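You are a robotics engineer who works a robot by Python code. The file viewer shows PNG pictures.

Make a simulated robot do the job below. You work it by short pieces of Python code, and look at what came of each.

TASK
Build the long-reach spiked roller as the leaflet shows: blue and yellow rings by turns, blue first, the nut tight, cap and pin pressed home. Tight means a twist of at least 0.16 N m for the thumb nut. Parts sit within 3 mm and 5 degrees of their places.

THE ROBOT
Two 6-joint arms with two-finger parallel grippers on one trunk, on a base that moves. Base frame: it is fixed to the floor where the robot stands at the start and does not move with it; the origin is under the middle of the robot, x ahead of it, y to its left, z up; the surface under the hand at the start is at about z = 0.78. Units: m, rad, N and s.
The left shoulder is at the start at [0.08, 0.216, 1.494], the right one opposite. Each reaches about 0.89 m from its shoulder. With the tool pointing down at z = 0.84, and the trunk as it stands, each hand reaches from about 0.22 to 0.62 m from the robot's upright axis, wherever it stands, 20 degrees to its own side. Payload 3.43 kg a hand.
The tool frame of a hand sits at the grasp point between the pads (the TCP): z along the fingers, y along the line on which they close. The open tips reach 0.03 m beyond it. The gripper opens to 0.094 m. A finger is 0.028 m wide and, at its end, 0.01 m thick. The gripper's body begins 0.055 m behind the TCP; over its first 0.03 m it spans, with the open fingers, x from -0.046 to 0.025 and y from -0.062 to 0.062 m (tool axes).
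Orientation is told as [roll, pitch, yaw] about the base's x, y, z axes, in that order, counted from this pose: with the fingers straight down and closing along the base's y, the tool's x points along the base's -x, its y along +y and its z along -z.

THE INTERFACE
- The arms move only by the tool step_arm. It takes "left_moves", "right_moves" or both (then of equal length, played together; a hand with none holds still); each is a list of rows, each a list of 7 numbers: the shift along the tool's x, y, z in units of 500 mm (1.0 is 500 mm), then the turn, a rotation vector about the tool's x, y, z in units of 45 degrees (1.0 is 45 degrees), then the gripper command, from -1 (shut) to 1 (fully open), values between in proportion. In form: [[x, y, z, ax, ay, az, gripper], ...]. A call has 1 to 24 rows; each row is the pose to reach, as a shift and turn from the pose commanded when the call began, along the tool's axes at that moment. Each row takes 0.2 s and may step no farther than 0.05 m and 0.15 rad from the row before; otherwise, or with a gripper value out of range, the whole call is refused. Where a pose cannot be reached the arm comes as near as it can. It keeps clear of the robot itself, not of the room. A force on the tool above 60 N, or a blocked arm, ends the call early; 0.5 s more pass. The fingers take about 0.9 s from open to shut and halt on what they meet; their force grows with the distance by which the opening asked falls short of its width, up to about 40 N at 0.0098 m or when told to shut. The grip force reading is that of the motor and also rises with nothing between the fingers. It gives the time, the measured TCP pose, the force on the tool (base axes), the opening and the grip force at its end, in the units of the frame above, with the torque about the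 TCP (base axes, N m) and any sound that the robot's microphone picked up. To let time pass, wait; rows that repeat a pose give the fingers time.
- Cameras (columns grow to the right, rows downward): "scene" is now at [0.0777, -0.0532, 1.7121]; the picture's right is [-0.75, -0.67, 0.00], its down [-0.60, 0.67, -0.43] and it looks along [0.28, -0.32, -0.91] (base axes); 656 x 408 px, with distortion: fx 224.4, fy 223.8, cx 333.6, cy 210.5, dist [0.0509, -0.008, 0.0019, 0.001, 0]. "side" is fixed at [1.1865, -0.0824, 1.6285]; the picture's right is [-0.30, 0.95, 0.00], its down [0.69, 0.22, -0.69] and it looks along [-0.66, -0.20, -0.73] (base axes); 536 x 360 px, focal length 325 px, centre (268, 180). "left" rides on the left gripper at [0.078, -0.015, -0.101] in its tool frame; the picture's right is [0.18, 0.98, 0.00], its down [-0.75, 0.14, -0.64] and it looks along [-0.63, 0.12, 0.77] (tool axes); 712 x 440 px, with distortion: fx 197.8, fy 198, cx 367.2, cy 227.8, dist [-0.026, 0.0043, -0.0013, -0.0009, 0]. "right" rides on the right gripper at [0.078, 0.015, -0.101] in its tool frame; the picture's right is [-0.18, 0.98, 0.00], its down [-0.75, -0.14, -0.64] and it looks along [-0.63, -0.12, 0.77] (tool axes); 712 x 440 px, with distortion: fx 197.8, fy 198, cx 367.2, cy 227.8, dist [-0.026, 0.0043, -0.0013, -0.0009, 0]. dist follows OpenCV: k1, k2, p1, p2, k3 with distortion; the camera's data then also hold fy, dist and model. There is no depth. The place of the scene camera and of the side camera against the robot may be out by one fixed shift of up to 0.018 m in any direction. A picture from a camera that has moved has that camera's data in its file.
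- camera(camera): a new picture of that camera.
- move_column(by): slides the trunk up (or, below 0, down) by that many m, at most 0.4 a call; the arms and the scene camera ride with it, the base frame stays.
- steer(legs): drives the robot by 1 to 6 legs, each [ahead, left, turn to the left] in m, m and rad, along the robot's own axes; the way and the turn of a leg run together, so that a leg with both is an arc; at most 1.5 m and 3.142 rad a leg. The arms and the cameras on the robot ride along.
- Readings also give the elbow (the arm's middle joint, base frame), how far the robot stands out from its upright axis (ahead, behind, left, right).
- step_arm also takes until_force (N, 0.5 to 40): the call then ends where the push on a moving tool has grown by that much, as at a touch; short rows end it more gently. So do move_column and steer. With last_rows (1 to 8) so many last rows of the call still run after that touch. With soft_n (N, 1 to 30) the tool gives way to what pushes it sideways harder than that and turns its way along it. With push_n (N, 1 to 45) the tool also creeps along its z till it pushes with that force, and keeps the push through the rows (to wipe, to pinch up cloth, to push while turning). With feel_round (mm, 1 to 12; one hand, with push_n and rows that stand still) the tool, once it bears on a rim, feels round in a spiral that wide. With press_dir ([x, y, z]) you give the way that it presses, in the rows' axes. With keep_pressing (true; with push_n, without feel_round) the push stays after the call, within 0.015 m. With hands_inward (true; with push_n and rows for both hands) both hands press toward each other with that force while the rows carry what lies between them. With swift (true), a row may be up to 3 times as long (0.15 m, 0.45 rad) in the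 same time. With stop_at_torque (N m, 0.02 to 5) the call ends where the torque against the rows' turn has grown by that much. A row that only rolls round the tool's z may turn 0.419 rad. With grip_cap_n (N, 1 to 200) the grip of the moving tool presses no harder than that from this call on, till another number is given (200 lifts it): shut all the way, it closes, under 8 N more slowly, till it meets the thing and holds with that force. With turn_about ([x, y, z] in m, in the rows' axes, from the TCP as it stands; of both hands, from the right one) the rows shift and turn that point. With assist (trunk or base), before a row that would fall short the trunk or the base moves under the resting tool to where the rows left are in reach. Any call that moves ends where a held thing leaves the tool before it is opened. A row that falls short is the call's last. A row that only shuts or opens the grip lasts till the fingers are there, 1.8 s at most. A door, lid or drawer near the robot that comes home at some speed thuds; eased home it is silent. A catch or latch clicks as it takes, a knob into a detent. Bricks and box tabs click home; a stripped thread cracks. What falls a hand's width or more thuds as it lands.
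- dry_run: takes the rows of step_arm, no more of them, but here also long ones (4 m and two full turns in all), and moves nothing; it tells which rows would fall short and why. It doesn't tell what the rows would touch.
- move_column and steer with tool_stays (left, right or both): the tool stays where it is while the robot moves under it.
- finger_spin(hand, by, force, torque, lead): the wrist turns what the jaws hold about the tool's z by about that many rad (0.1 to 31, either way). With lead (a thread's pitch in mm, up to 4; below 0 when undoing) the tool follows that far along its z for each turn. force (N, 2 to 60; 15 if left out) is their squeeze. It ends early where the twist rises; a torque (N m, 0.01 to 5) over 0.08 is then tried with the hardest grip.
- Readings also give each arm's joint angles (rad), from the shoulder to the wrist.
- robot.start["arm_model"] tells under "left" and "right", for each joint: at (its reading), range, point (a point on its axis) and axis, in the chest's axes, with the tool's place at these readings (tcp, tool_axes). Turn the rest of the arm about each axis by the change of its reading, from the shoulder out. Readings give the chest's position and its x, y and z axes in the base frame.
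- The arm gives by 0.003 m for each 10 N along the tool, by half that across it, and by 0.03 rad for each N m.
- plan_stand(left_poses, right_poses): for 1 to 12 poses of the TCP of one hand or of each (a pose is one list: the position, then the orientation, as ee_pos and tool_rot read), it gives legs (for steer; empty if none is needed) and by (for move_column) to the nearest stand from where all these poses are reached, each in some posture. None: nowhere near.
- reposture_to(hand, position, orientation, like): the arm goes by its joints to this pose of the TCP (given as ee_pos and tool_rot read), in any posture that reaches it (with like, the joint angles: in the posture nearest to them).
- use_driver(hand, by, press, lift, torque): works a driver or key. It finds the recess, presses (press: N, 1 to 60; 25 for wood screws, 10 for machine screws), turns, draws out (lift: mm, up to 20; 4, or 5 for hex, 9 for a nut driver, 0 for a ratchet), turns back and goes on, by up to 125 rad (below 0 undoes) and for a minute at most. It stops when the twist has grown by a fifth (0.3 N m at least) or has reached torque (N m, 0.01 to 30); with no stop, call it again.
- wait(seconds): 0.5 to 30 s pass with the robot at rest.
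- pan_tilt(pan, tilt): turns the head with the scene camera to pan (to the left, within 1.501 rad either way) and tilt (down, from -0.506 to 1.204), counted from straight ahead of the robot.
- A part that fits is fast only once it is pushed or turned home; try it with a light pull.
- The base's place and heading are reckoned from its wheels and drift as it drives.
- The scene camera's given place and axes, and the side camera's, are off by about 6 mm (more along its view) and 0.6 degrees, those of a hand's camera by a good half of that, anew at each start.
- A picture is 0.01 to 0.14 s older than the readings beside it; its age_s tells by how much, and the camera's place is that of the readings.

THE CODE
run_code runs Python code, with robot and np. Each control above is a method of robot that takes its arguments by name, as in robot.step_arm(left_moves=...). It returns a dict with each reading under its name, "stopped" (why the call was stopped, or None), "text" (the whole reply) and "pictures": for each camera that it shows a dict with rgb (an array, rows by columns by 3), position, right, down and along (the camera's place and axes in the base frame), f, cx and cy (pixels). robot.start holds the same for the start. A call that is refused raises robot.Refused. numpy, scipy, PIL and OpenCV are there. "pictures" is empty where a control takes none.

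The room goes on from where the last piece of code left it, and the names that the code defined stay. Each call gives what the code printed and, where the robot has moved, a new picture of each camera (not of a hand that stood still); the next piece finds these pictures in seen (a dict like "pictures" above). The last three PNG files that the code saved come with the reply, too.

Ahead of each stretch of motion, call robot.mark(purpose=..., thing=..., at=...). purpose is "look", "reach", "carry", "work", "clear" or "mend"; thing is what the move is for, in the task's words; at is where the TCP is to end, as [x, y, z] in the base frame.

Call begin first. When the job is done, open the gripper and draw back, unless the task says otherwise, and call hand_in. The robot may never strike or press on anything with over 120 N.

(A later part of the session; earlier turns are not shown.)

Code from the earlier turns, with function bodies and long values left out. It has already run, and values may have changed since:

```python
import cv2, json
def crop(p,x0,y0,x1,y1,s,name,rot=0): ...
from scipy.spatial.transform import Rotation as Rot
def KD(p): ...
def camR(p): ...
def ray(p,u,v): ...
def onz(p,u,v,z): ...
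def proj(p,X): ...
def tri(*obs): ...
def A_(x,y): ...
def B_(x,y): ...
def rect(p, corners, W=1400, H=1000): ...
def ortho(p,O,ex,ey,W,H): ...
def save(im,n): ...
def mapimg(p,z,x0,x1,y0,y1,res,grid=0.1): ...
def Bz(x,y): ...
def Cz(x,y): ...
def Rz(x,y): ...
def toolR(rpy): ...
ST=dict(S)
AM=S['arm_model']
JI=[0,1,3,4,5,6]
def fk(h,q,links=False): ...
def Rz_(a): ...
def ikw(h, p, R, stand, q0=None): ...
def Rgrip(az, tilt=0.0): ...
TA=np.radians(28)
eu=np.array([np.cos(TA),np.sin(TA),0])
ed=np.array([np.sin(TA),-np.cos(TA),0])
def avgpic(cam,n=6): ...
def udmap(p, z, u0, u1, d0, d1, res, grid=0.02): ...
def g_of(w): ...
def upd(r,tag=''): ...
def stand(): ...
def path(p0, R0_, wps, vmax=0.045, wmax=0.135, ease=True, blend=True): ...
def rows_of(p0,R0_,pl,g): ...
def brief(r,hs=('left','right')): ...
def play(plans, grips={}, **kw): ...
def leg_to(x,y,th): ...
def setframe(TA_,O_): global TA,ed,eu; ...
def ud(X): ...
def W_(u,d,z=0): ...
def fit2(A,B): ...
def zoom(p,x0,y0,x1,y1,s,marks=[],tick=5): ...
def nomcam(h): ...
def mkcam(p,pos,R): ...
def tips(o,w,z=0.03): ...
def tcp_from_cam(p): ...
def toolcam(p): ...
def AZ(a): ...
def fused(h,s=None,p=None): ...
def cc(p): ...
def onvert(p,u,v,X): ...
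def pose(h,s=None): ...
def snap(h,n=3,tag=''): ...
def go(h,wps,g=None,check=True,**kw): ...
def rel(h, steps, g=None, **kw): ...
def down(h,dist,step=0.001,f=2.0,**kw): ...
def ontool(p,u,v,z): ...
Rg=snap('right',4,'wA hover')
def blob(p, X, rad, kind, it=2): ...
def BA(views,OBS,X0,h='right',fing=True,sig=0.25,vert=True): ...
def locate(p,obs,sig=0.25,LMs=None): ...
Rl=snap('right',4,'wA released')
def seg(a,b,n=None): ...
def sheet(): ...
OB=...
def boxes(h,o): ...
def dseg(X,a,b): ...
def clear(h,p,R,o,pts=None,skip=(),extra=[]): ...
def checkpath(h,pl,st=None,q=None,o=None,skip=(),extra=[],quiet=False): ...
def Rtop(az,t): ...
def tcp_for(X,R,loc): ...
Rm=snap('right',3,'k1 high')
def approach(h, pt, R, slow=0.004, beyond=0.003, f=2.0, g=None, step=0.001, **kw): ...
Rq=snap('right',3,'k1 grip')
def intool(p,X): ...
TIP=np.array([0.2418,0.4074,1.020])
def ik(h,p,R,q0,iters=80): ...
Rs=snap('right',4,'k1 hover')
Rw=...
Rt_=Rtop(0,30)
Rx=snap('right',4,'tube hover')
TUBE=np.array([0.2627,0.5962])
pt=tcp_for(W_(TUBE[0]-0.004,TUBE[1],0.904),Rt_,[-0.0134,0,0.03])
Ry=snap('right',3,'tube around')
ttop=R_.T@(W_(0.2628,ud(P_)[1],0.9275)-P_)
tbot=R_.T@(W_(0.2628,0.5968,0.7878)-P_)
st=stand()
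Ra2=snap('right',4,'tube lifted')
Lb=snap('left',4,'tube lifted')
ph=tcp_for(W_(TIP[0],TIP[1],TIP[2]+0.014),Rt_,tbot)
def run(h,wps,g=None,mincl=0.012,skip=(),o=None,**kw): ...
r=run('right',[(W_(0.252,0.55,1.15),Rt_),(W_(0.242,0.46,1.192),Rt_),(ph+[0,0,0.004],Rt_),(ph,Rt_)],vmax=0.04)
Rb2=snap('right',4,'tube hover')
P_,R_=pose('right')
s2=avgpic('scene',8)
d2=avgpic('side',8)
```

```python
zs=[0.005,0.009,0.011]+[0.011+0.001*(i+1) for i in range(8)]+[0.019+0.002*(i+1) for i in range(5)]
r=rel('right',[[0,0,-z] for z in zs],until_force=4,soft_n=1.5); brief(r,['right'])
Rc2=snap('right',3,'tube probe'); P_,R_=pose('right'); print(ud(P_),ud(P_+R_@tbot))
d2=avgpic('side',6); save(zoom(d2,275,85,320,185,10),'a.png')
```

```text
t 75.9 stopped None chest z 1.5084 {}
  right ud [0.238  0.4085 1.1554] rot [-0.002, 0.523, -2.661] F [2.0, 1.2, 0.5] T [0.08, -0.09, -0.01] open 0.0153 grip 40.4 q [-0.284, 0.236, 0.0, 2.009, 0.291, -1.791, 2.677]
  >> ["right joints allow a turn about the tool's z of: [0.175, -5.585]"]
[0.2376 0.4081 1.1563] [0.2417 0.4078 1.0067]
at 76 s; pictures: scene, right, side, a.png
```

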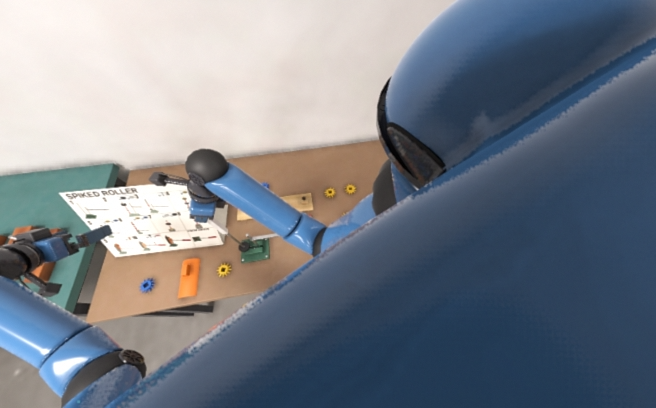

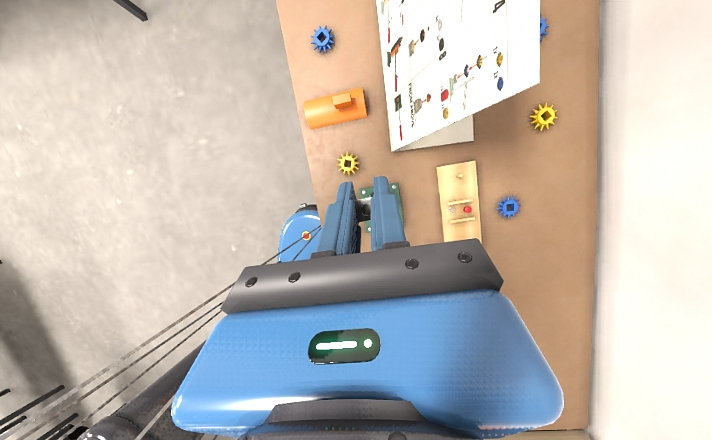

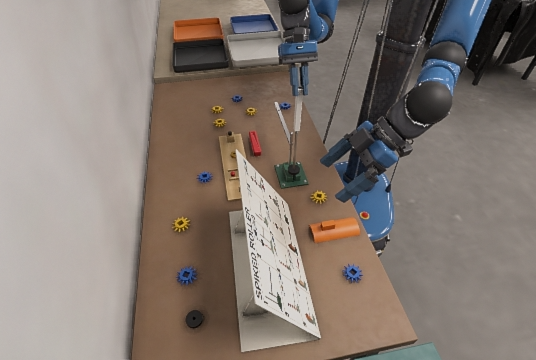

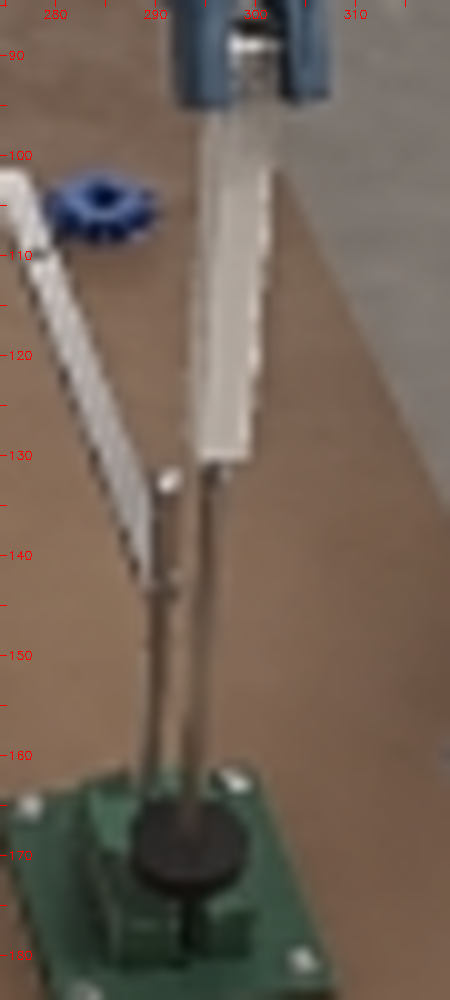

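```python
zs=[0.01*(i+1) for i in range(16)]+[0.16+0.002*(i+1) for i in range(8)]
r=rel('right',[[0,0,-z] for z in zs],until_force=7,soft_n=1.5); brief(r,['right'])
Rd2=snap('right',3,'tube down'); P_,R_=pose('right'); print(ud(P_),ud(P_+R_@tbot))
d2=avgpic('side',6); save(zoom(d2,275,105,320,185,10),'a.png')
```

```text
t 77.2 stopped stopped in row 3 (right hand): the force on the tool changed by as much as was asked; the commanded pose now lies on the row's line, as far along as the tool got chest z 1.5079 {}
  right ud [0.2371 0.4094 1.1447] rot [-0.006, 0.521, -2.66] F [-0.5, 0.9, -0.6] T [0.1, 0.1, 0.0] open 0.0153 grip 40.2 q [-0.283, 0.218, 0.0, 1.99, 0.291, -1.756, 2.667]
  >> ["right joints allow a turn about the tool's z of: [0.349, -5.585]", "stopped in row 3 (right hand): the force on the tool changed by as much as was asked; the commanded pose now lies on the row's line, as far along as the tool got"]
[0.2373 0.4094 1.1442] [0.2413 0.4088 0.9945]
at 77 s; pictures: scene, right, side, a.png
```

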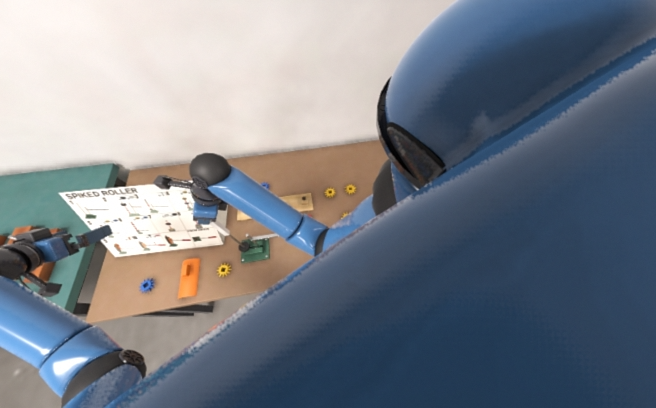

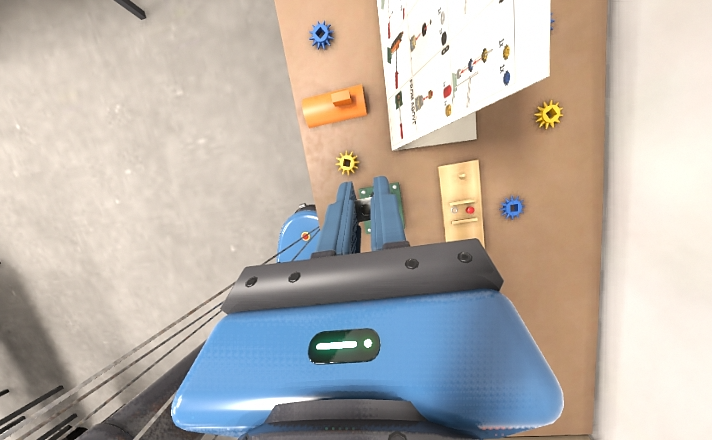

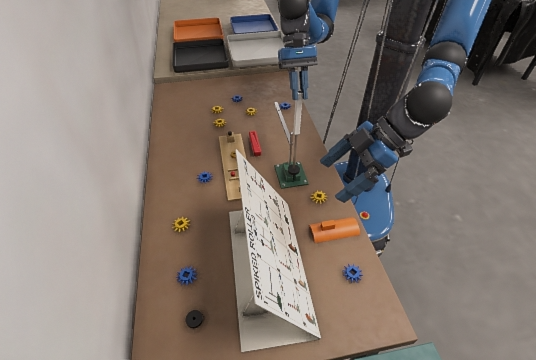

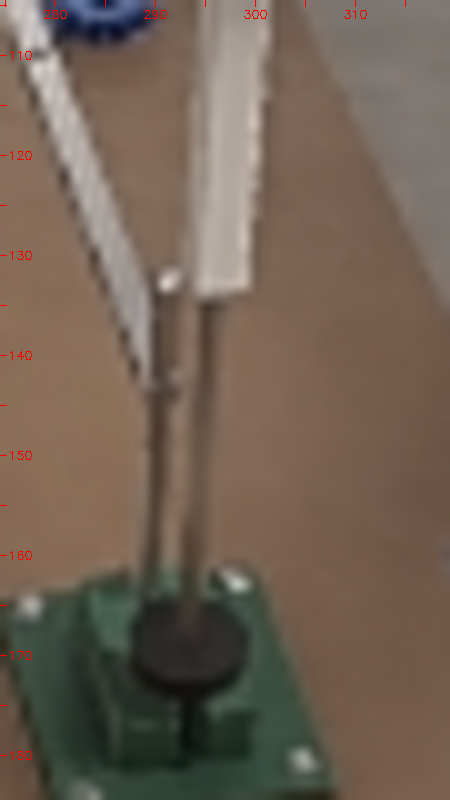

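```python
sh_=-0.0011*ed-0.0002*eu
zs=[-0.0003]+[0.001*(i+1) for i in range(5)]+[0.008,0.012]+[0.012+0.01*(i+1) for i in range(13)]
r=rel('right',[list(sh_+[0,0,-z]) for z in zs],until_force=7,soft_n=1.5); brief(r,['right'])
P_,R_=pose('right'); print(ud(P_),ud(P_+R_@tbot))
if not r['stopped']:
    r=down('right',0.020,0.0015,5,soft_n=1.5); brief(r,['right'])
Rd2=snap('right',3,'tube down'); P_,R_=pose('right'); print(ud(P_),ud(P_+R_@tbot))
d2=avgpic('side',6); save(zoom(d2,275,105,320,185,10),'a.png')
```

```text
t 84.4 stopped None chest z 1.5095 {}
  right ud [0.2372 0.4067 1.0037] rot [0.004, 0.527, -2.659] F [-1.4, 0.9, 0.4] T [0.04, 0.08, 0.01] open 0.0152 grip 40.0 q [-0.286, 0.098, 0.0, 1.679, 0.29, -1.335, 2.545]
  >> ["right joints allow a turn about the tool's z of: [0.349, -5.411]"]
[0.2375 0.4067 1.0039] [0.2423 0.4072 0.8543]
t 87.2 stopped stopped in row 12 (right hand): the force on the tool changed by as much as was asked; the commanded pose now lies on the row's line, as far along as the tool got chest z 1.5094 {}
  right ud [0.2369 0.4073 0.9901] rot [0.004, 0.529, -2.659] F [-0.1, 0.3, 1.4] T [0.04, 0.09, -0.01] open 0.0152 grip 40.4 q [-0.286, 0.094, 0.0, 1.646, 0.293, -1.297, 2.532]
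  >> ["right joints allow a turn about the tool's z of: [0.349, -5.411]", "stopped in row 12 (right hand): the force on the tool changed by as much as was asked; the commanded pose now lies on the row's line, as far along as the tool got"]
[0.237  0.4075 0.9903] [0.242  0.4079 0.8407]
at 87 s; pictures: scene, right, side, a.png
```

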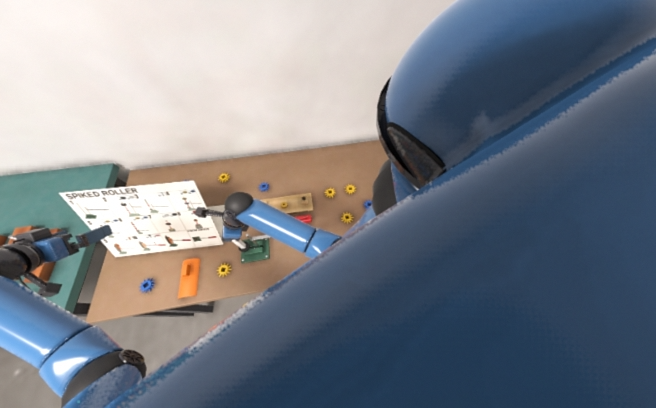

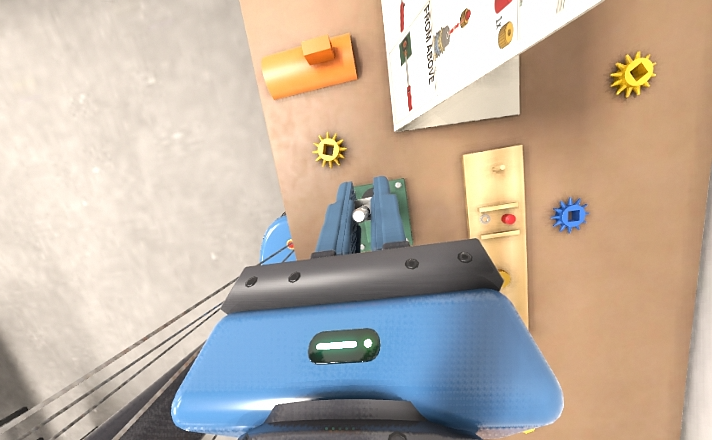

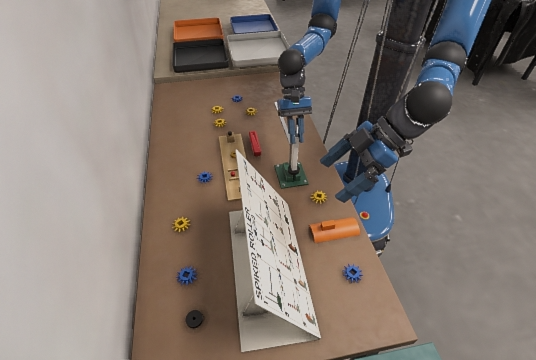

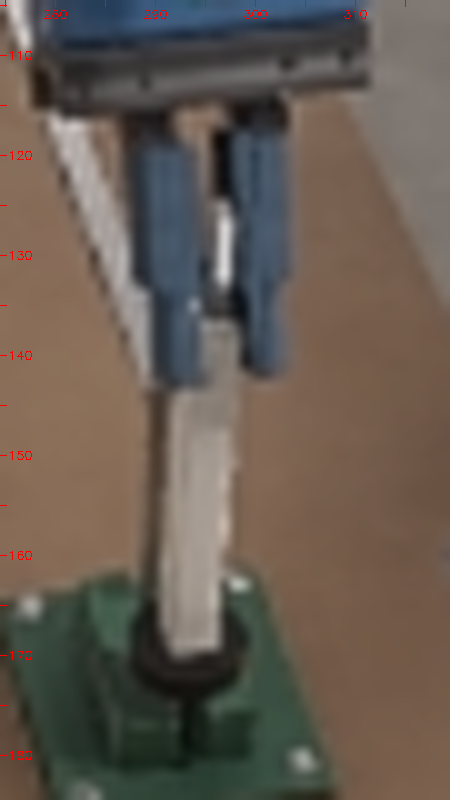

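```python
robot.mark(purpose='clear',thing='square tube',at=list(W_(0.22,0.407,1.07)))
r=rel('right',[[0,0,0]],g=g_of(0.078)); brief(r,['right'])
Re2=snap('right',4,'tube released')
save(np.hstack([udmap(cc(Re2),0.98,0.222,0.262,0.387,0.427,0.00006,0.005),udmap(cc(Rq),0.794,0.325,0.405,0.755,0.835,0.00012,0.01)]),'a.png')
save(np.hstack([zoom(Rq,385,8,490,115,7),zoom(Rq,0,225,70,332,7)]),'b.png')
```

```text
t 88.3 stopped None chest z 1.5095 {}
  right ud [0.2377 0.4086 0.9902] rot [0.003, 0.526, -2.657] F [-0.3, 0.4, 0.2] T [0.01, 0.01, -0.01] open 0.0778 grip 0.1 q [-0.286, 0.096, 0.0, 1.641, 0.293, -1.299, 2.532]
  >> ["right joints allow a turn about the tool's z of: [0.349, -5.411]"]
at 88 s; pictures: scene, right, side, a.png, b.png
```

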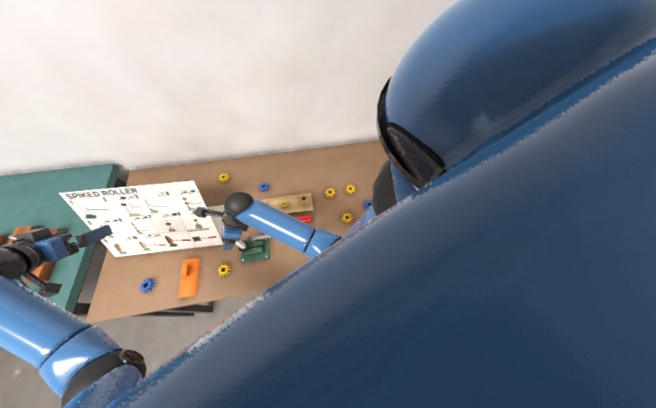

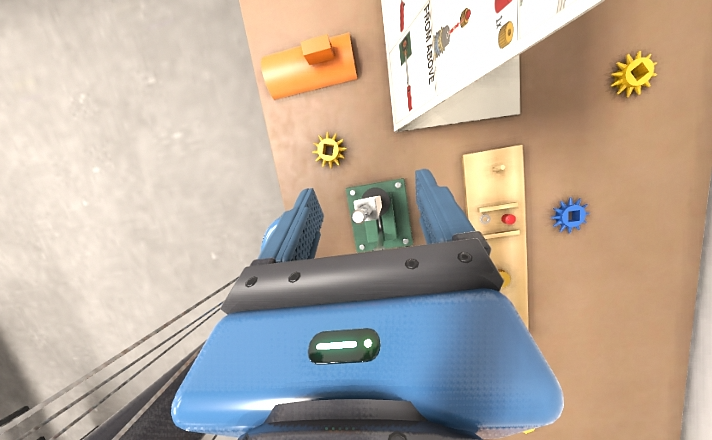

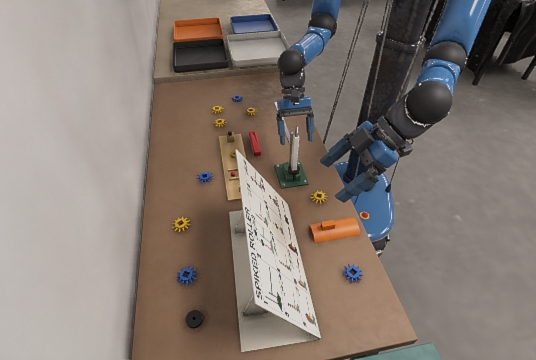

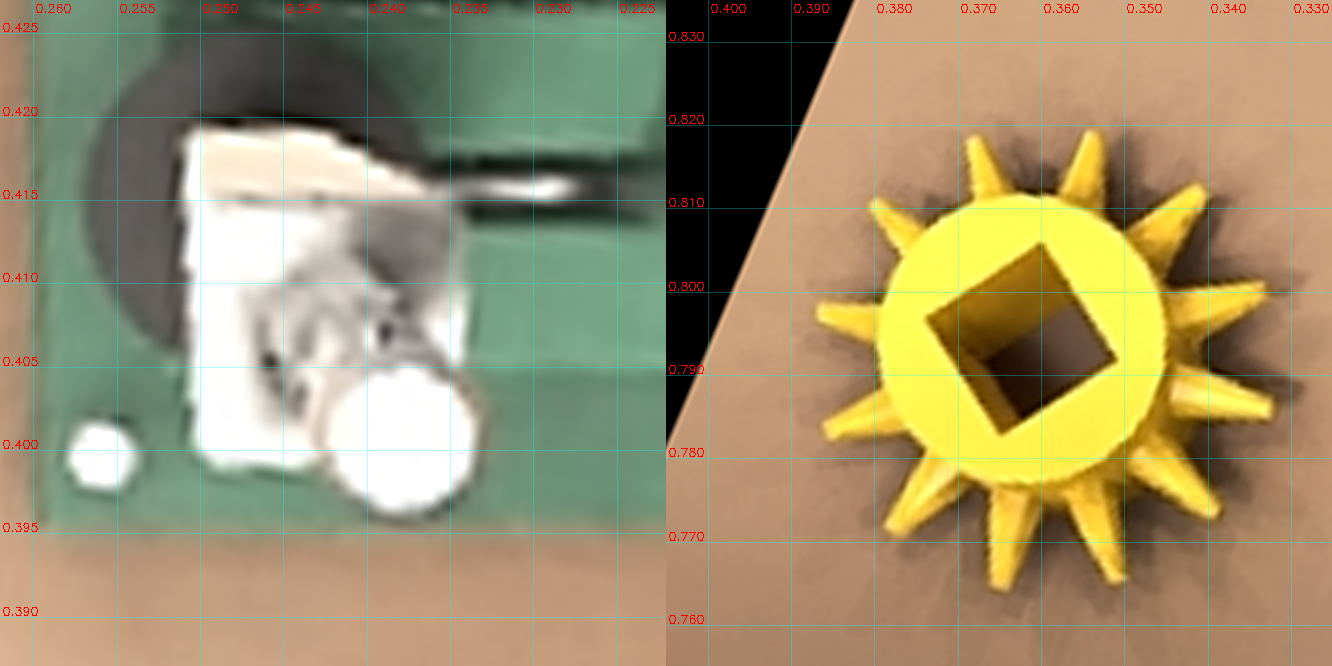

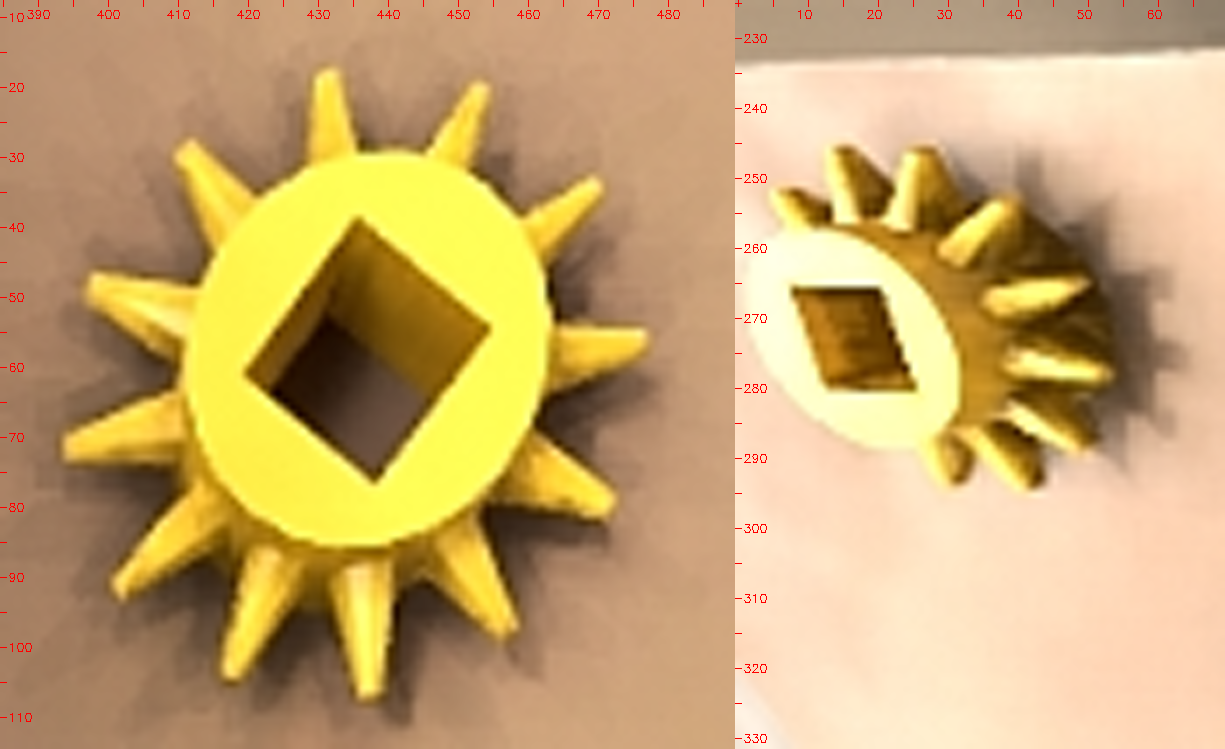

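```python
from scipy.optimize import minimize
def cmask(rgb,col):
    x=rgb.astype(float); R_,G_,B_=x[...,0],x[...,1],x[...,2]
    if col=='y': v=(np.minimum(R_,G_*1.15)-B_)/(np.maximum(R_,G_)+12); return np.clip((v-0.36)/0.2,0,1)
    v=(B_-np.maximum(R_,G_))/(B_+12); return np.clip((v-0.02)/0.26,0,1)
def ringparts(col):
    a=np.linspace(0,2*np.pi,36,endpoint=False); parts=[]
    parts.append(np.vstack([np.c_[0.0175*np.cos(a),0.0175*np.sin(a),np.full(36,z)] for z in (-0.007,0.007)]))
    b=np.linspace(0,2*np.pi,8,endpoint=False)
    for k in range(12):
        t=np.radians(30*k+(15 if col=='y' else 0))
        c=np.vstack([np.c_[np.full(8,r),w*np.cos(b),w*np.sin(b)] for r,w in ((0.017,0.0036),(0.0283,0.0011))])
        parts.append(c@Rz_(t).T)
    sq=np.array([[1,1],[-1,1],[-1,-1],[1,-1]])*0.0083
    return parts,np.c_[sq,np.full(4,0.007)],np.c_[sq,np.full(4,-0.007)]
RP={c:ringparts(c) for c in 'by'}
def ringsil(c,col,X,Rm,box,S=6):
    x0,y0,x1,y1=box; im=np.zeros(((y1-y0)*S,(x1-x0)*S),np.uint8); parts,top,bot=RP[col]
    allp=np.vstack(parts+[top,bot]); uv=(proj(c,X+allp@Rm.T)-[x0-.5,y0-.5])*S-.5; i=0
    for q in parts:
        cv2.fillConvexPoly(im,cv2.convexHull(np.round(uv[i:i+len(q)]*16).astype(np.int32)),255,cv2.LINE_8,4); i+=len(q)
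    hole=np.zeros_like(im); cv2.fillConvexPoly(hole,np.round(uv[i:i+4]*16).astype(np.int32),255,cv2.LINE_8,4)
    f=lambda a:cv2.GaussianBlur(cv2.resize(a,(x1-x0,y1-y0),interpolation=cv2.INTER_AREA).astype(np.float32)/255,(0,0),0.6)
    return f(im),f(hole)
def fitring(p,col,X,search=0.012,fitz=False,ign=None,th0=None,c=None):
    # X: rough centre (mid-height). returns centre, square heading (degrees from +u toward +d, mod 90)
    c=c or cc(p); X=np.array(X,float); M=cmask(p['rgb'],col)
    if search:
        n=61;res=(0.03+search)*2/n; cm=dict(c); cm['rgb']=M.astype(np.float32)
        for it in range(3):
            o=ortho(cm,X-np.array([n//2*res,n//2*res,0]),[res,0,0],[0,res,0],n,n); yy,xx=np.mgrid[:n,:n]-n//2
            o=np.clip(o,0,1)*(np.hypot(xx,yy)<=n//2); X=X+np.array([(o*xx).sum(),(o*yy).sum(),0])/o.sum()*res
    a=np.linspace(0,6.28,24); uv=proj(c,X+np.c_[0.036*np.cos(a),0.036*np.sin(a),0*a]); H,W=M.shape
    box=(max(0,int(uv[:,0].min())-2),max(0,int(uv[:,1].min())-2),min(W,int(uv[:,0].max())+3),min(H,int(uv[:,1].max())+3))
    Mb=M[box[1]:box[3],box[0]:box[2]]; Wt=np.ones_like(Mb) if ign is None else 1-ign[box[1]:box[3],box[0]:box[2]]
    _,hole=ringsil(c,col,X,np.eye(3),box); Wt=Wt*(cv2.dilate((hole>0.1).astype(np.uint8),np.ones((5,5)))==0)
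    def resid(x):
        s,_=ringsil(c,col,X+np.array([x[0],x[1],x[3] if fitz else 0])*1e-3,Rz_(AZ(x[2])),box); return ((s-Mb)*Wt).ravel()
    ths=np.arange(0,30,3.) if th0 is None else [th0]
    x=np.array([0,0,min(ths,key=lambda t:(resid([0,0,t,0])**2).sum())]+([0] if fitz else []),float)
    stp=np.array([0.4,0.4,1.0,1.5])[:len(x)]
    for it in range(7):
        r0=resid(x); J=np.stack([(resid(x+d)-resid(x-d))/(2*d.sum()) for d in np.diag(stp)],1)
        dx=-np.linalg.lstsq(J,r0,rcond=None)[0]; x+=np.clip(dx,-3*stp,3*stp)
        if np.abs(dx/stp).max()<0.05: break
    Xf=X+np.array([x[0],x[1],x[3] if fitz else 0])*1e-3
    g=p['rgb'][box[1]:box[3],box[0]:box[2]].astype(float); g=g[...,1] if col=='y' else g[...,2]
    sc=[]
    for k in range(3):
        _,hl=ringsil(c,col,Xf,Rz_(AZ(x[2]+30*k)),box); sc.append((hl*g).sum()/hl.sum())
    k=int(np.argmin(sc)) if th0 is None else 0; th=(x[2]+30*k+45)%90-45 if th0 is None else x[2]
    return dict(X=Xf,th=th,sc=np.round(sc,1),rms=float(np.sqrt((resid(x)**2).mean())),box=box,c=c,col=col,p=p)
def showring(f,size=420):
    x0,y0,x1,y1=f['box']; s=max(2,size//max(x1-x0,y1-y0)); im=zoom(f['p'],x0,y0,x1,y1,s,tick=1000); Rm=Rz_(AZ(f['th'])); parts,top,bot=RP[f['col']]
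    T=lambda Q:np.round((proj(f['c'],f['X']+Q@Rm.T)-[x0-.5,y0-.5])*s-.5).astype(np.int32)
    cv2.polylines(im,[T(top)],True,(255,0,0),1); cv2.polylines(im,[T(parts[0][36:])],True,(255,0,0),1)
    for q in parts[1:]: cv2.circle(im,tuple(map(int,T(q[8:].mean(0)[None])[0])),2,(255,0,0),-1)
    out=np.zeros((size,size,3),np.uint8); im=im[:size,:size]; out[:im.shape[0],:im.shape[1]]=im; return out
ims=[]
for p,col,U in [(Rq,'y',(0.36,0.793)),(Rx,'y',(0.36,0.793)),(Rm,'b',(0.545,0.78)),(Rw,'b',(0.172,0.707)),(Rl,'b',(0.172,0.707)),(Rw,'y',(0.335,0.34)),(Rg,'y',(0.335,0.34)),(Rw,'y',(-0.145,0.625)),(Rs,'b',(0.62,0.325))]:
    f=fitring(p,col,W_(*U,0.787)); print(p['tag'],col,ud(f['X']),round(f['th'],1),f['sc'],round(f['rms'],3)); ims.append(showring(f,380))
save(np.vstack([np.hstack(ims[i:i+3]) for i in (0,3,6)]),'a.png')
```

```text
k1 grip y [0.3625 0.7945 0.787 ] -32.9 [95.  76.8 95.5] 0.111
tube hover y [0.3623 0.7934 0.787 ] -33.0 [115.8 103.1 116.1] 0.149
k1 high b [0.5388 0.7806 0.787 ] 29.0 [92.1 83.4 91.5] 0.095
k1 released b [0.1722 0.7097 0.787 ] 0.9 [117.5 127.8 128.2] 0.052
wA released b [0.1727 0.7098 0.787 ] 0.6 [135.7 144.9 145.1] 0.062
k1 released y [0.3349 0.3415 0.787 ] 18.9 [81.6 94.6 94. ] 0.172
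wA hover y [0.3344 0.3424 0.787 ] 18.9 [107.9 115.4 116.8] 0.139
k1 released y [-0.1365  0.6311  0.787 ] -1.1 [136.5 144.6 144.7] 0.11
k1 hover b [0.6163 0.3297 0.787 ] -34.0 [106.7  97.2 106.7] 0.094
at 88 s; pictures: a.png
```

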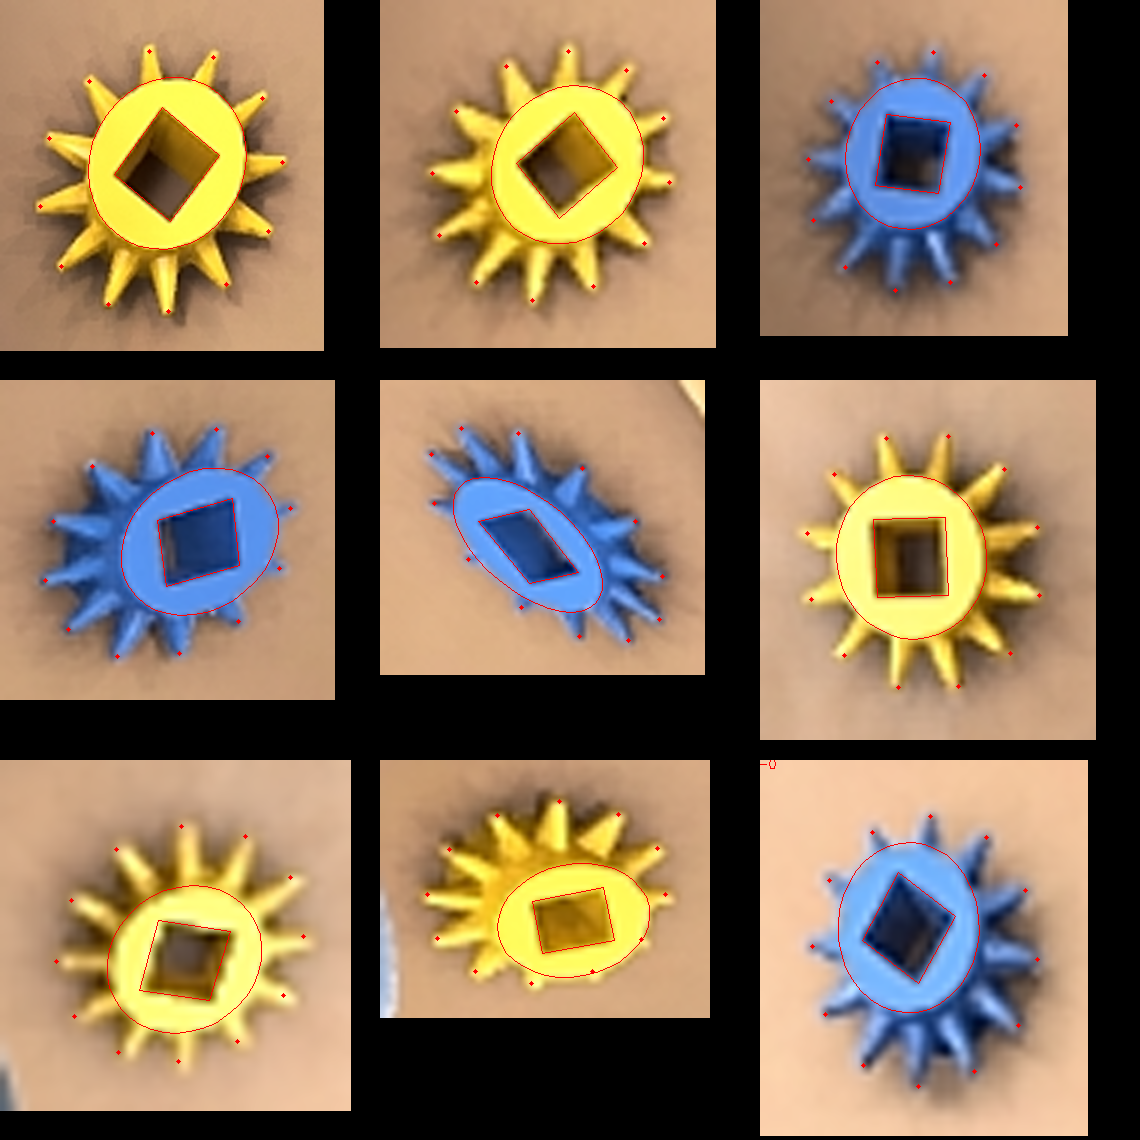

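```python
OB['tube']=(seg([0.2418,0.4074,0.84],[0.2418,0.4074,0.972]),0.0113)
RING={'y2':('y',0.3624,0.794,-33.0),'b3':('b',0.539,0.781,29.0),'b2':('b',0.1724,0.7097,0.8),'y1':('y',0.3347,0.342,18.9),'y5':('y',-0.1365,0.631,-1.1),'b1':('b',0.616,0.330,-34.0)}
TILT=20.; ZT=0.780
def dirv(az): return np.cos(np.radians(az))*eu+np.sin(np.radians(az))*ed
def ringgrasp(u,d,az,t=TILT):
    R=Rtop(az,t); tr=np.radians(t); fwd=0.5*0.006*(1/np.tan(tr)-np.tan(tr))
    return tcp_for(W_(u,d,ZT+0.001)-fwd*dirv(az),R,[-0.0134,0,0.03]),R
col,u,d,th=RING['b2']; azp=th-15
pg,Rg_=ringgrasp(u,d,azp)
for cz in (1.27,1.29,1.31):
    st=stand(); st[3]=cz; checkpath('right',[(pg,Rg_)],st)
st=stand(); checkpath('right',[(tcp_for(W_(TIP[0],TIP[1],z),Rtop(-15,TILT),[-0.004,0,0.0265]),Rtop(-15,TILT)) for z in (1.05,0.99,0.95)],st)
p,R=pose('right'); u0=ud(p)
wps=[(W_(u0[0]-0.006,u0[1],1.035),R),(W_(u0[0]-0.018,u0[1]+0.008,1.068),R),(W_(0.195,0.55,1.075),Rtop(-8,25)),(pg+[0,0,0.26],Rg_)]
run('right',wps,dry=True);
```

```text
right rows 1 err 0.0000 dq 0.97 margin [1.67 1.31 0.64 2.52 0.57 1.22] end q [ 0.2   0.85  0.    0.67  0.34 -1.44  1.78] 
   near: {'cap': (0.037, 'finger')}
right rows 1 err 0.0000 dq 1.09 margin [1.67 1.28 0.51 2.52 0.65 1.25] end q [ 0.2   0.88  0.    0.55  0.35 -1.35  1.75] 
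   near: {'cap': (0.037, 'finger')}
right rows 1 err 0.0000 dq 1.33 margin [1.67 1.2  0.27 2.5  0.8  1.31] end q [ 0.2   0.97  0.    0.31  0.36 -1.21  1.7 ] 
   near: {'cap': (0.037, 'finger')}
right rows 3 err 0.0000 dq 0.47 margin [1.58 1.36 0.81 2.6  0.24 0.63] end q [-0.29  0.21  0.    1.5   0.26 -1.47  2.3 ] 
   near: {'axle': (0.012, 'body'), 'post': (0.039, 'finger'), 'tube': (0.028, 'finger')}
right rows 10 err 0.0000 margin [1.58 1.25 0.69 2.49 0.33 0.43] end q [ 0.2   0.84  0.    0.76  0.34 -1.52  1.81] {'axle': (0.027, 'tip'), 'tube': (0.027, 'tip')}
at 88 s; pictures: none, as the robot has not moved
```

```python
robot.mark(purpose='reach',thing='blue ring',at=list(pg))
wps[-1]=(pg+[0,0,0.25],Rg_)
r=run('right',wps); brief(r,['right'])
Rh1=snap('right',2,'b2 high')
r=upd(robot.move_column(by=-0.23)); brief(r,['right'])
def finger_ign(p,o=None):
    # mask of what the own fingers and palm hide
    o=p['st'][p['hand']+'_opening'] if o is None else o; c=toolcam(p); m=np.zeros(p['rgb'].shape[:2],np.uint8)
    cor=np.array(np.meshgrid([1,-1],[1,-1],[1,-1])).reshape(3,-1).T
    for nm,cen,hs in boxes(p['hand'],o)[:5]:
        cv2.fillConvexPoly(m,cv2.convexHull(np.round(proj(c,np.array(cen)+cor*np.array(hs))).astype(np.int32)),1)
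    return cv2.dilate(m,np.ones((3,3))).astype(float)
def seering(name,tag='',h='right',n=3):
    p=snap(h,n,name+tag); col,u,d,th=RING[name]
    f=fitring(p,col,W_(u,d,0.787),search=0,ign=finger_ign(p),th0=th); U=ud(f['X']); RING[name]=(col,U[0],U[1],f['th'])
    print(name,U,round(f['th'],2),round(f['rms'],3),'tcp',ud(pose(h)[0])); return f
f=seering('b2',' low'); save(showring(f,700),'a.png')
```

```text
right rows 10 err 0.0000 margin [1.58 1.25 0.69 2.49 0.33 0.43] end q [ 0.2   0.84  0.    0.72  0.34 -1.48  1.8 ] {'axle': (0.027, 'tip'), 'tube': (0.027, 'tip')}
t 90.8 stopped None chest z 1.5095 {}
  right ud [0.1678 0.711  1.0638] rot [0.003, 0.352, -2.413] F [0.1, -0.2, -0.9] T [-0.02, 0.03, 0.02] open 0.0778 grip 0.2 q [0.201, 0.834, 0.0, 0.742, 0.342, -1.489, 1.805]
  >> ["right joints allow a turn about the tool's z of: [1.222, -4.712]"]
t 94.2 stopped None chest z 1.2812 {}
  right ud [0.1685 0.7117 0.8362] rot [0.005, 0.352, -2.413] F [-0.8, -0.1, 0.2] T [-0.01, 0.01, 0.0] open 0.0778 grip 0.1 q [0.201, 0.838, 0.0, 0.728, 0.34, -1.477, 1.801]
b2 [0.1715 0.7108 0.787 ] 0.9 0.066 tcp [0.1679 0.7115 0.8355]
at 94 s; pictures: scene, right, left, side, a.png
```

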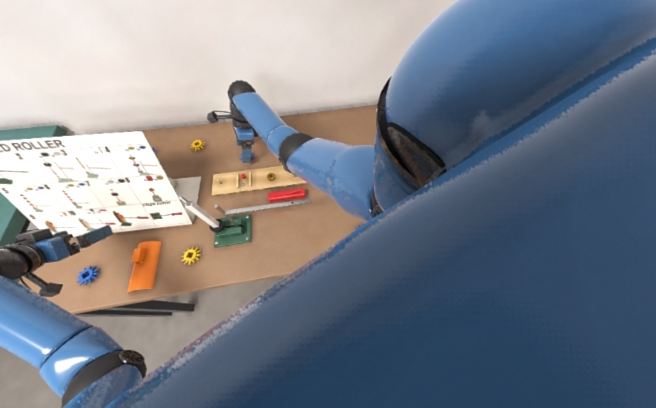

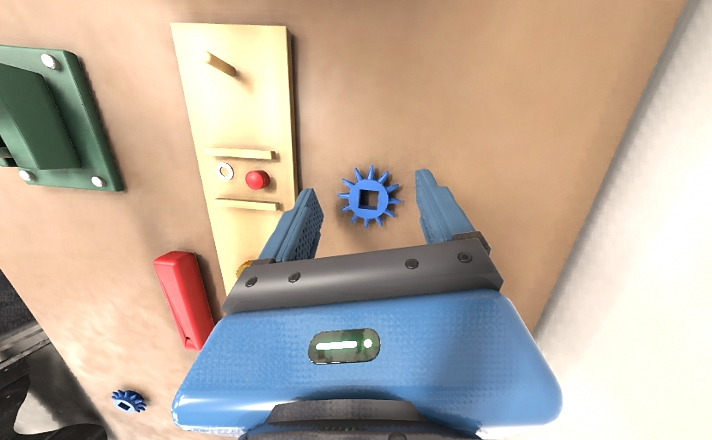

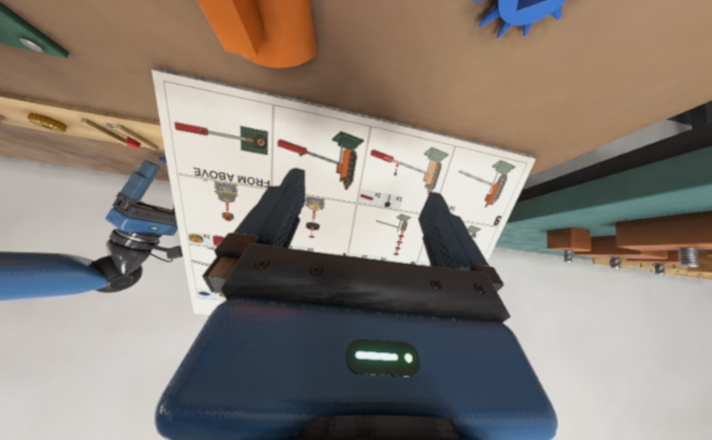

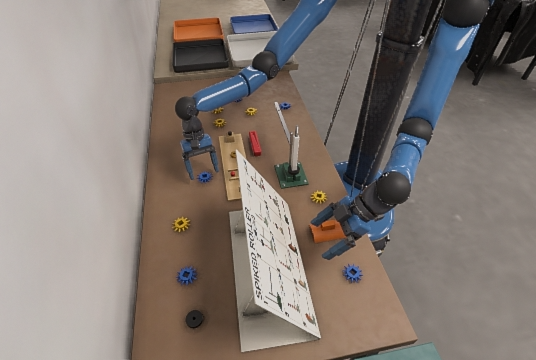

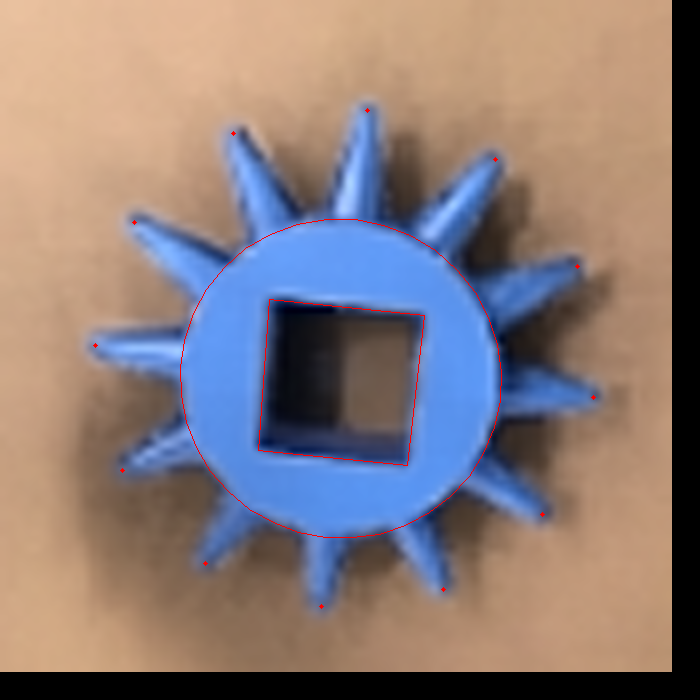

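```python
def grabring(name,delta,h='right',t=TILT,cap=20):
    col,u,d,th=RING[name]; P_,R_=pose(h)
    az_now=np.degrees(TA-np.arctan2(R_[1,0],R_[0,0])); azp=az_now+((th+delta-az_now+45)%90-45)
    pg,Rg_=ringgrasp(u,d,azp,t)
    n=max(3,int(np.ceil((P_[2]-pg[2])/0.005))); 
    from scipy.spatial.transform import Slerp
    sl=Slerp([0,1],Rot.from_matrix([R_,Rg_])); pl=[]
    for i in range(n):
        s=min(1,(i+1)/max(1,n//2)); p=P_+(pg-P_)*s; p[2]=P_[2]+(pg[2]-P_[2])*(i+1)/n; pl.append((p,sl(s).as_matrix()))
    r=play({h:pl},until_force=3); e=pose(h)[0]-pg
    print('down: stopped',r['stopped'],'err',(e*1000).round(1),'F',r[h+'_wrist_force'])
    assert abs(e[2])<0.003 and np.linalg.norm(e[:2])<0.0035
    r=rel(h,[[0,0,0]],g=-1,grip_cap_n=cap); brief(r,[h])
    p=snap(h,3,name+' grip'); f=fitring(p,col,W_(u,d,0.787),search=0,ign=finger_ign(p),th0=th)
    print('gripped',ud(f['X']),round(f['th'],2),round(f['rms'],3),'in tool',intool(p,f['X']))
    return f,azp
f,azp=grabring('b2',-15); save(showring(f,700),'a.png')
```

```text
down: stopped None err [-0.2  0.  -0.3] F [0.3, -0.1, 0.2]
t 96.9 stopped None chest z 1.2811 {}
  right ud [0.1666 0.7111 0.8121] rot [-0.003, 0.347, -2.412] F [-0.1, 0.6, 1.0] T [-0.02, -0.02, -0.01] open 0.0558 grip 13.5 q [0.201, 0.869, 0.0, 0.599, 0.344, -1.393, 1.765]
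  >> ["right joints allow a turn about the tool's z of: [1.222, -4.712]"]
gripped [0.1721 0.7098 0.787 ] 0.83 0.064 in tool [-0.0041  0.0001  0.0261]
at 97 s; pictures: scene, right, side, a.png
```

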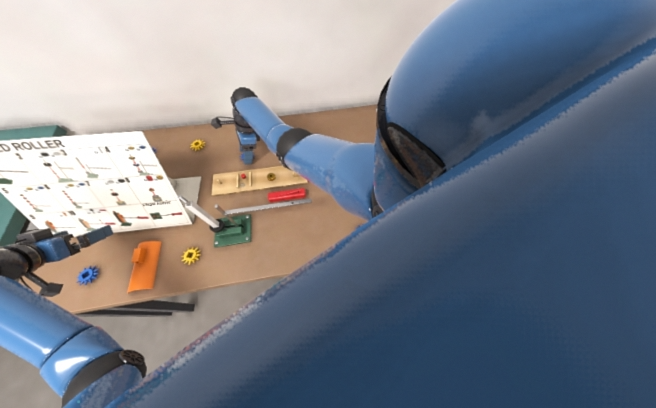

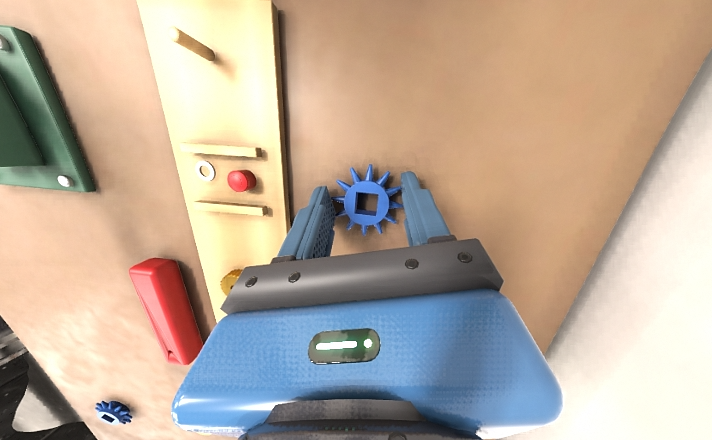

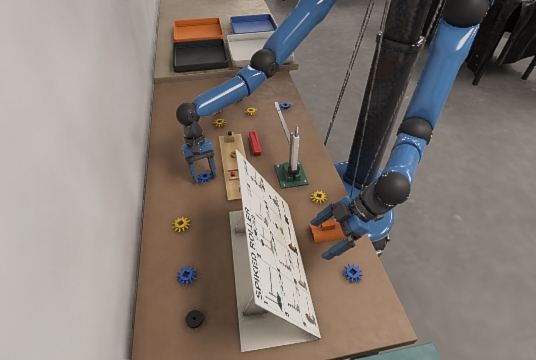

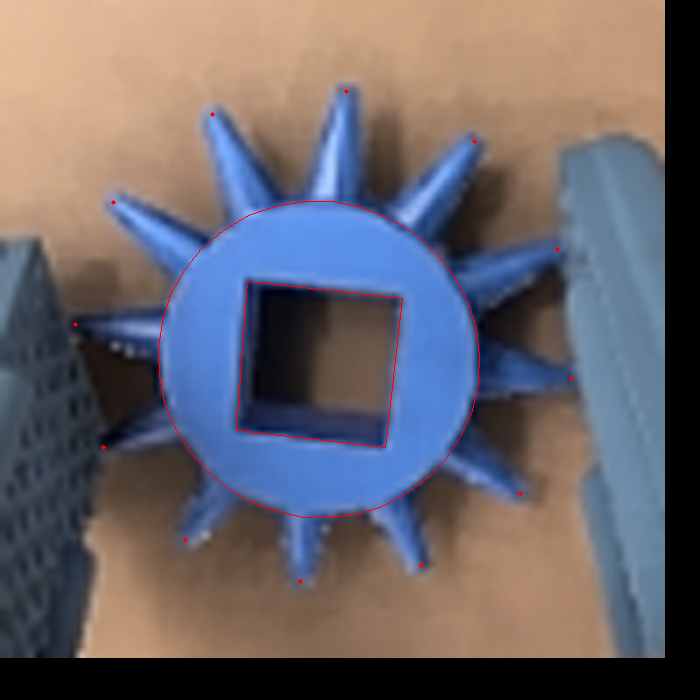

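```python
def az_of(R): return np.degrees(TA-np.arctan2(R[1,0],R[0,0]))
HELD={}
def sethold(f,h='right'):
    p=f['p']; P_,R_=fused(h,p['st'],p)
    HELD.update(col=f['col'],c=R_.T@(f['X']-P_),R=R_.T@Rz_(AZ(f['th'])),h=h)
def ringpose(X,th,az_near):
    # tool pose that puts the held ring's centre at X with its square at heading th, hand heading nearest az_near
    best=None
    for k in range(4):
        R=Rz_(AZ(th+90*k))@HELD['R'].T; e=abs((az_of(R)-az_near+180)%360-180)
        if best is None or e<best[0]: best=(e,R)
    R=best[1]; return np.array(X)-R@HELD['c'],R
sethold(f); TUBE_TH=0.0; ZTUBE=0.980
pa,Ra_=ringpose(W_(TIP[0],TIP[1],TIP[2]+0.007+0.010),TUBE_TH,-15)
pb,_=ringpose(W_(TIP[0],TIP[1],ZTUBE+0.007+0.011),TUBE_TH,-15)
robot.mark(purpose='carry',thing='blue ring',at=list(pb-[0,0,0.05]))
r=upd(robot.move_column(by=0.19)); brief(r,['right'])
r=run('right',[(W_(0.195,0.58,1.06),Ra_),(W_(0.23,0.45,1.078),Ra_),(pa+[0,0,0.005],Ra_),(pa,Ra_)],mincl=0.008,vmax=0.04)
Ri1=snap('right',2,'ring1 over'); print('over',(pose('right')[0]-pa)*1000)
r=rel('right',[(pb-pa)*s for s in (0.25,0.5,0.72,0.9,1)]); brief(r,['right'])
Rj1=snap('right',4,'ring1 hover'); print((pose('right')[0]-pb)*1000)
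def heldfit(p):
    P_,R_=fused(p['hand'],p['st'],p); Rr=R_@HELD['R']; th=np.degrees(TA-np.arctan2(Rr[1,0],Rr[0,0]))
    return fitring(p,HELD['col'],P_+R_@HELD['c'],search=0,ign=finger_ign(p),th0=(th+45)%90-45)
f=heldfit(Rj1); print(ud(f['X']),f['th'],f['rms'],intool(Rj1,f['X']))
tp=proj(cc(Rj1),[W_(TIP[0],TIP[1],z) for z in (1.020,0.980)])
save(np.hstack([zoom(Ri1,325,160,410,245,8),zoom(Rj1,325,160,410,245,8,[(tp,(255,0,0),2)])]),'a.png'); save(zoom(Rj1,350,185,385,225,24,[(tp,(255,0,0),3)]),'b.png')
```

```text
t 99.9 stopped None chest z 1.4685 {}
  right ud [0.1671 0.7123 1.0024] rot [-0.003, 0.347, -2.412] F [-0.1, -0.1, 0.2] T [0.03, 0.0, -0.02] open 0.0557 grip 19.0 q [0.201, 0.866, 0.0, 0.614, 0.342, -1.407, 1.77]
right rows 10 err 0.0000 margin [1.58 1.35 0.7  2.52 0.12 0.6 ] end q [-0.29  0.28  0.    1.8   0.27 -1.84  2.4 ] {'axle': (0.025, 'tip')}
over [-0.0481 -0.68   -0.7791]
t 103.5 stopped None chest z 1.4685 {}
  right ud [0.2356 0.4091 1.0241] rot [-0.001, 0.351, -2.397] F [0.5, -0.4, -0.7] T [0.02, -0.01, 0.01] open 0.0557 grip 19.3 q [-0.291, 0.246, 0.0, 1.733, 0.264, -1.738, 2.367]
  >> ["right joints allow a turn about the tool's z of: [0.524, -5.236]"]
[-1.0238 -0.475   0.5609]
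[0.241  0.4073 0.9986] -0.11913001094840668 0.07661317274574245 [-0.0039  0.      0.0262]
at 104 s; pictures: scene, right, left, side, a.png, b.png
```

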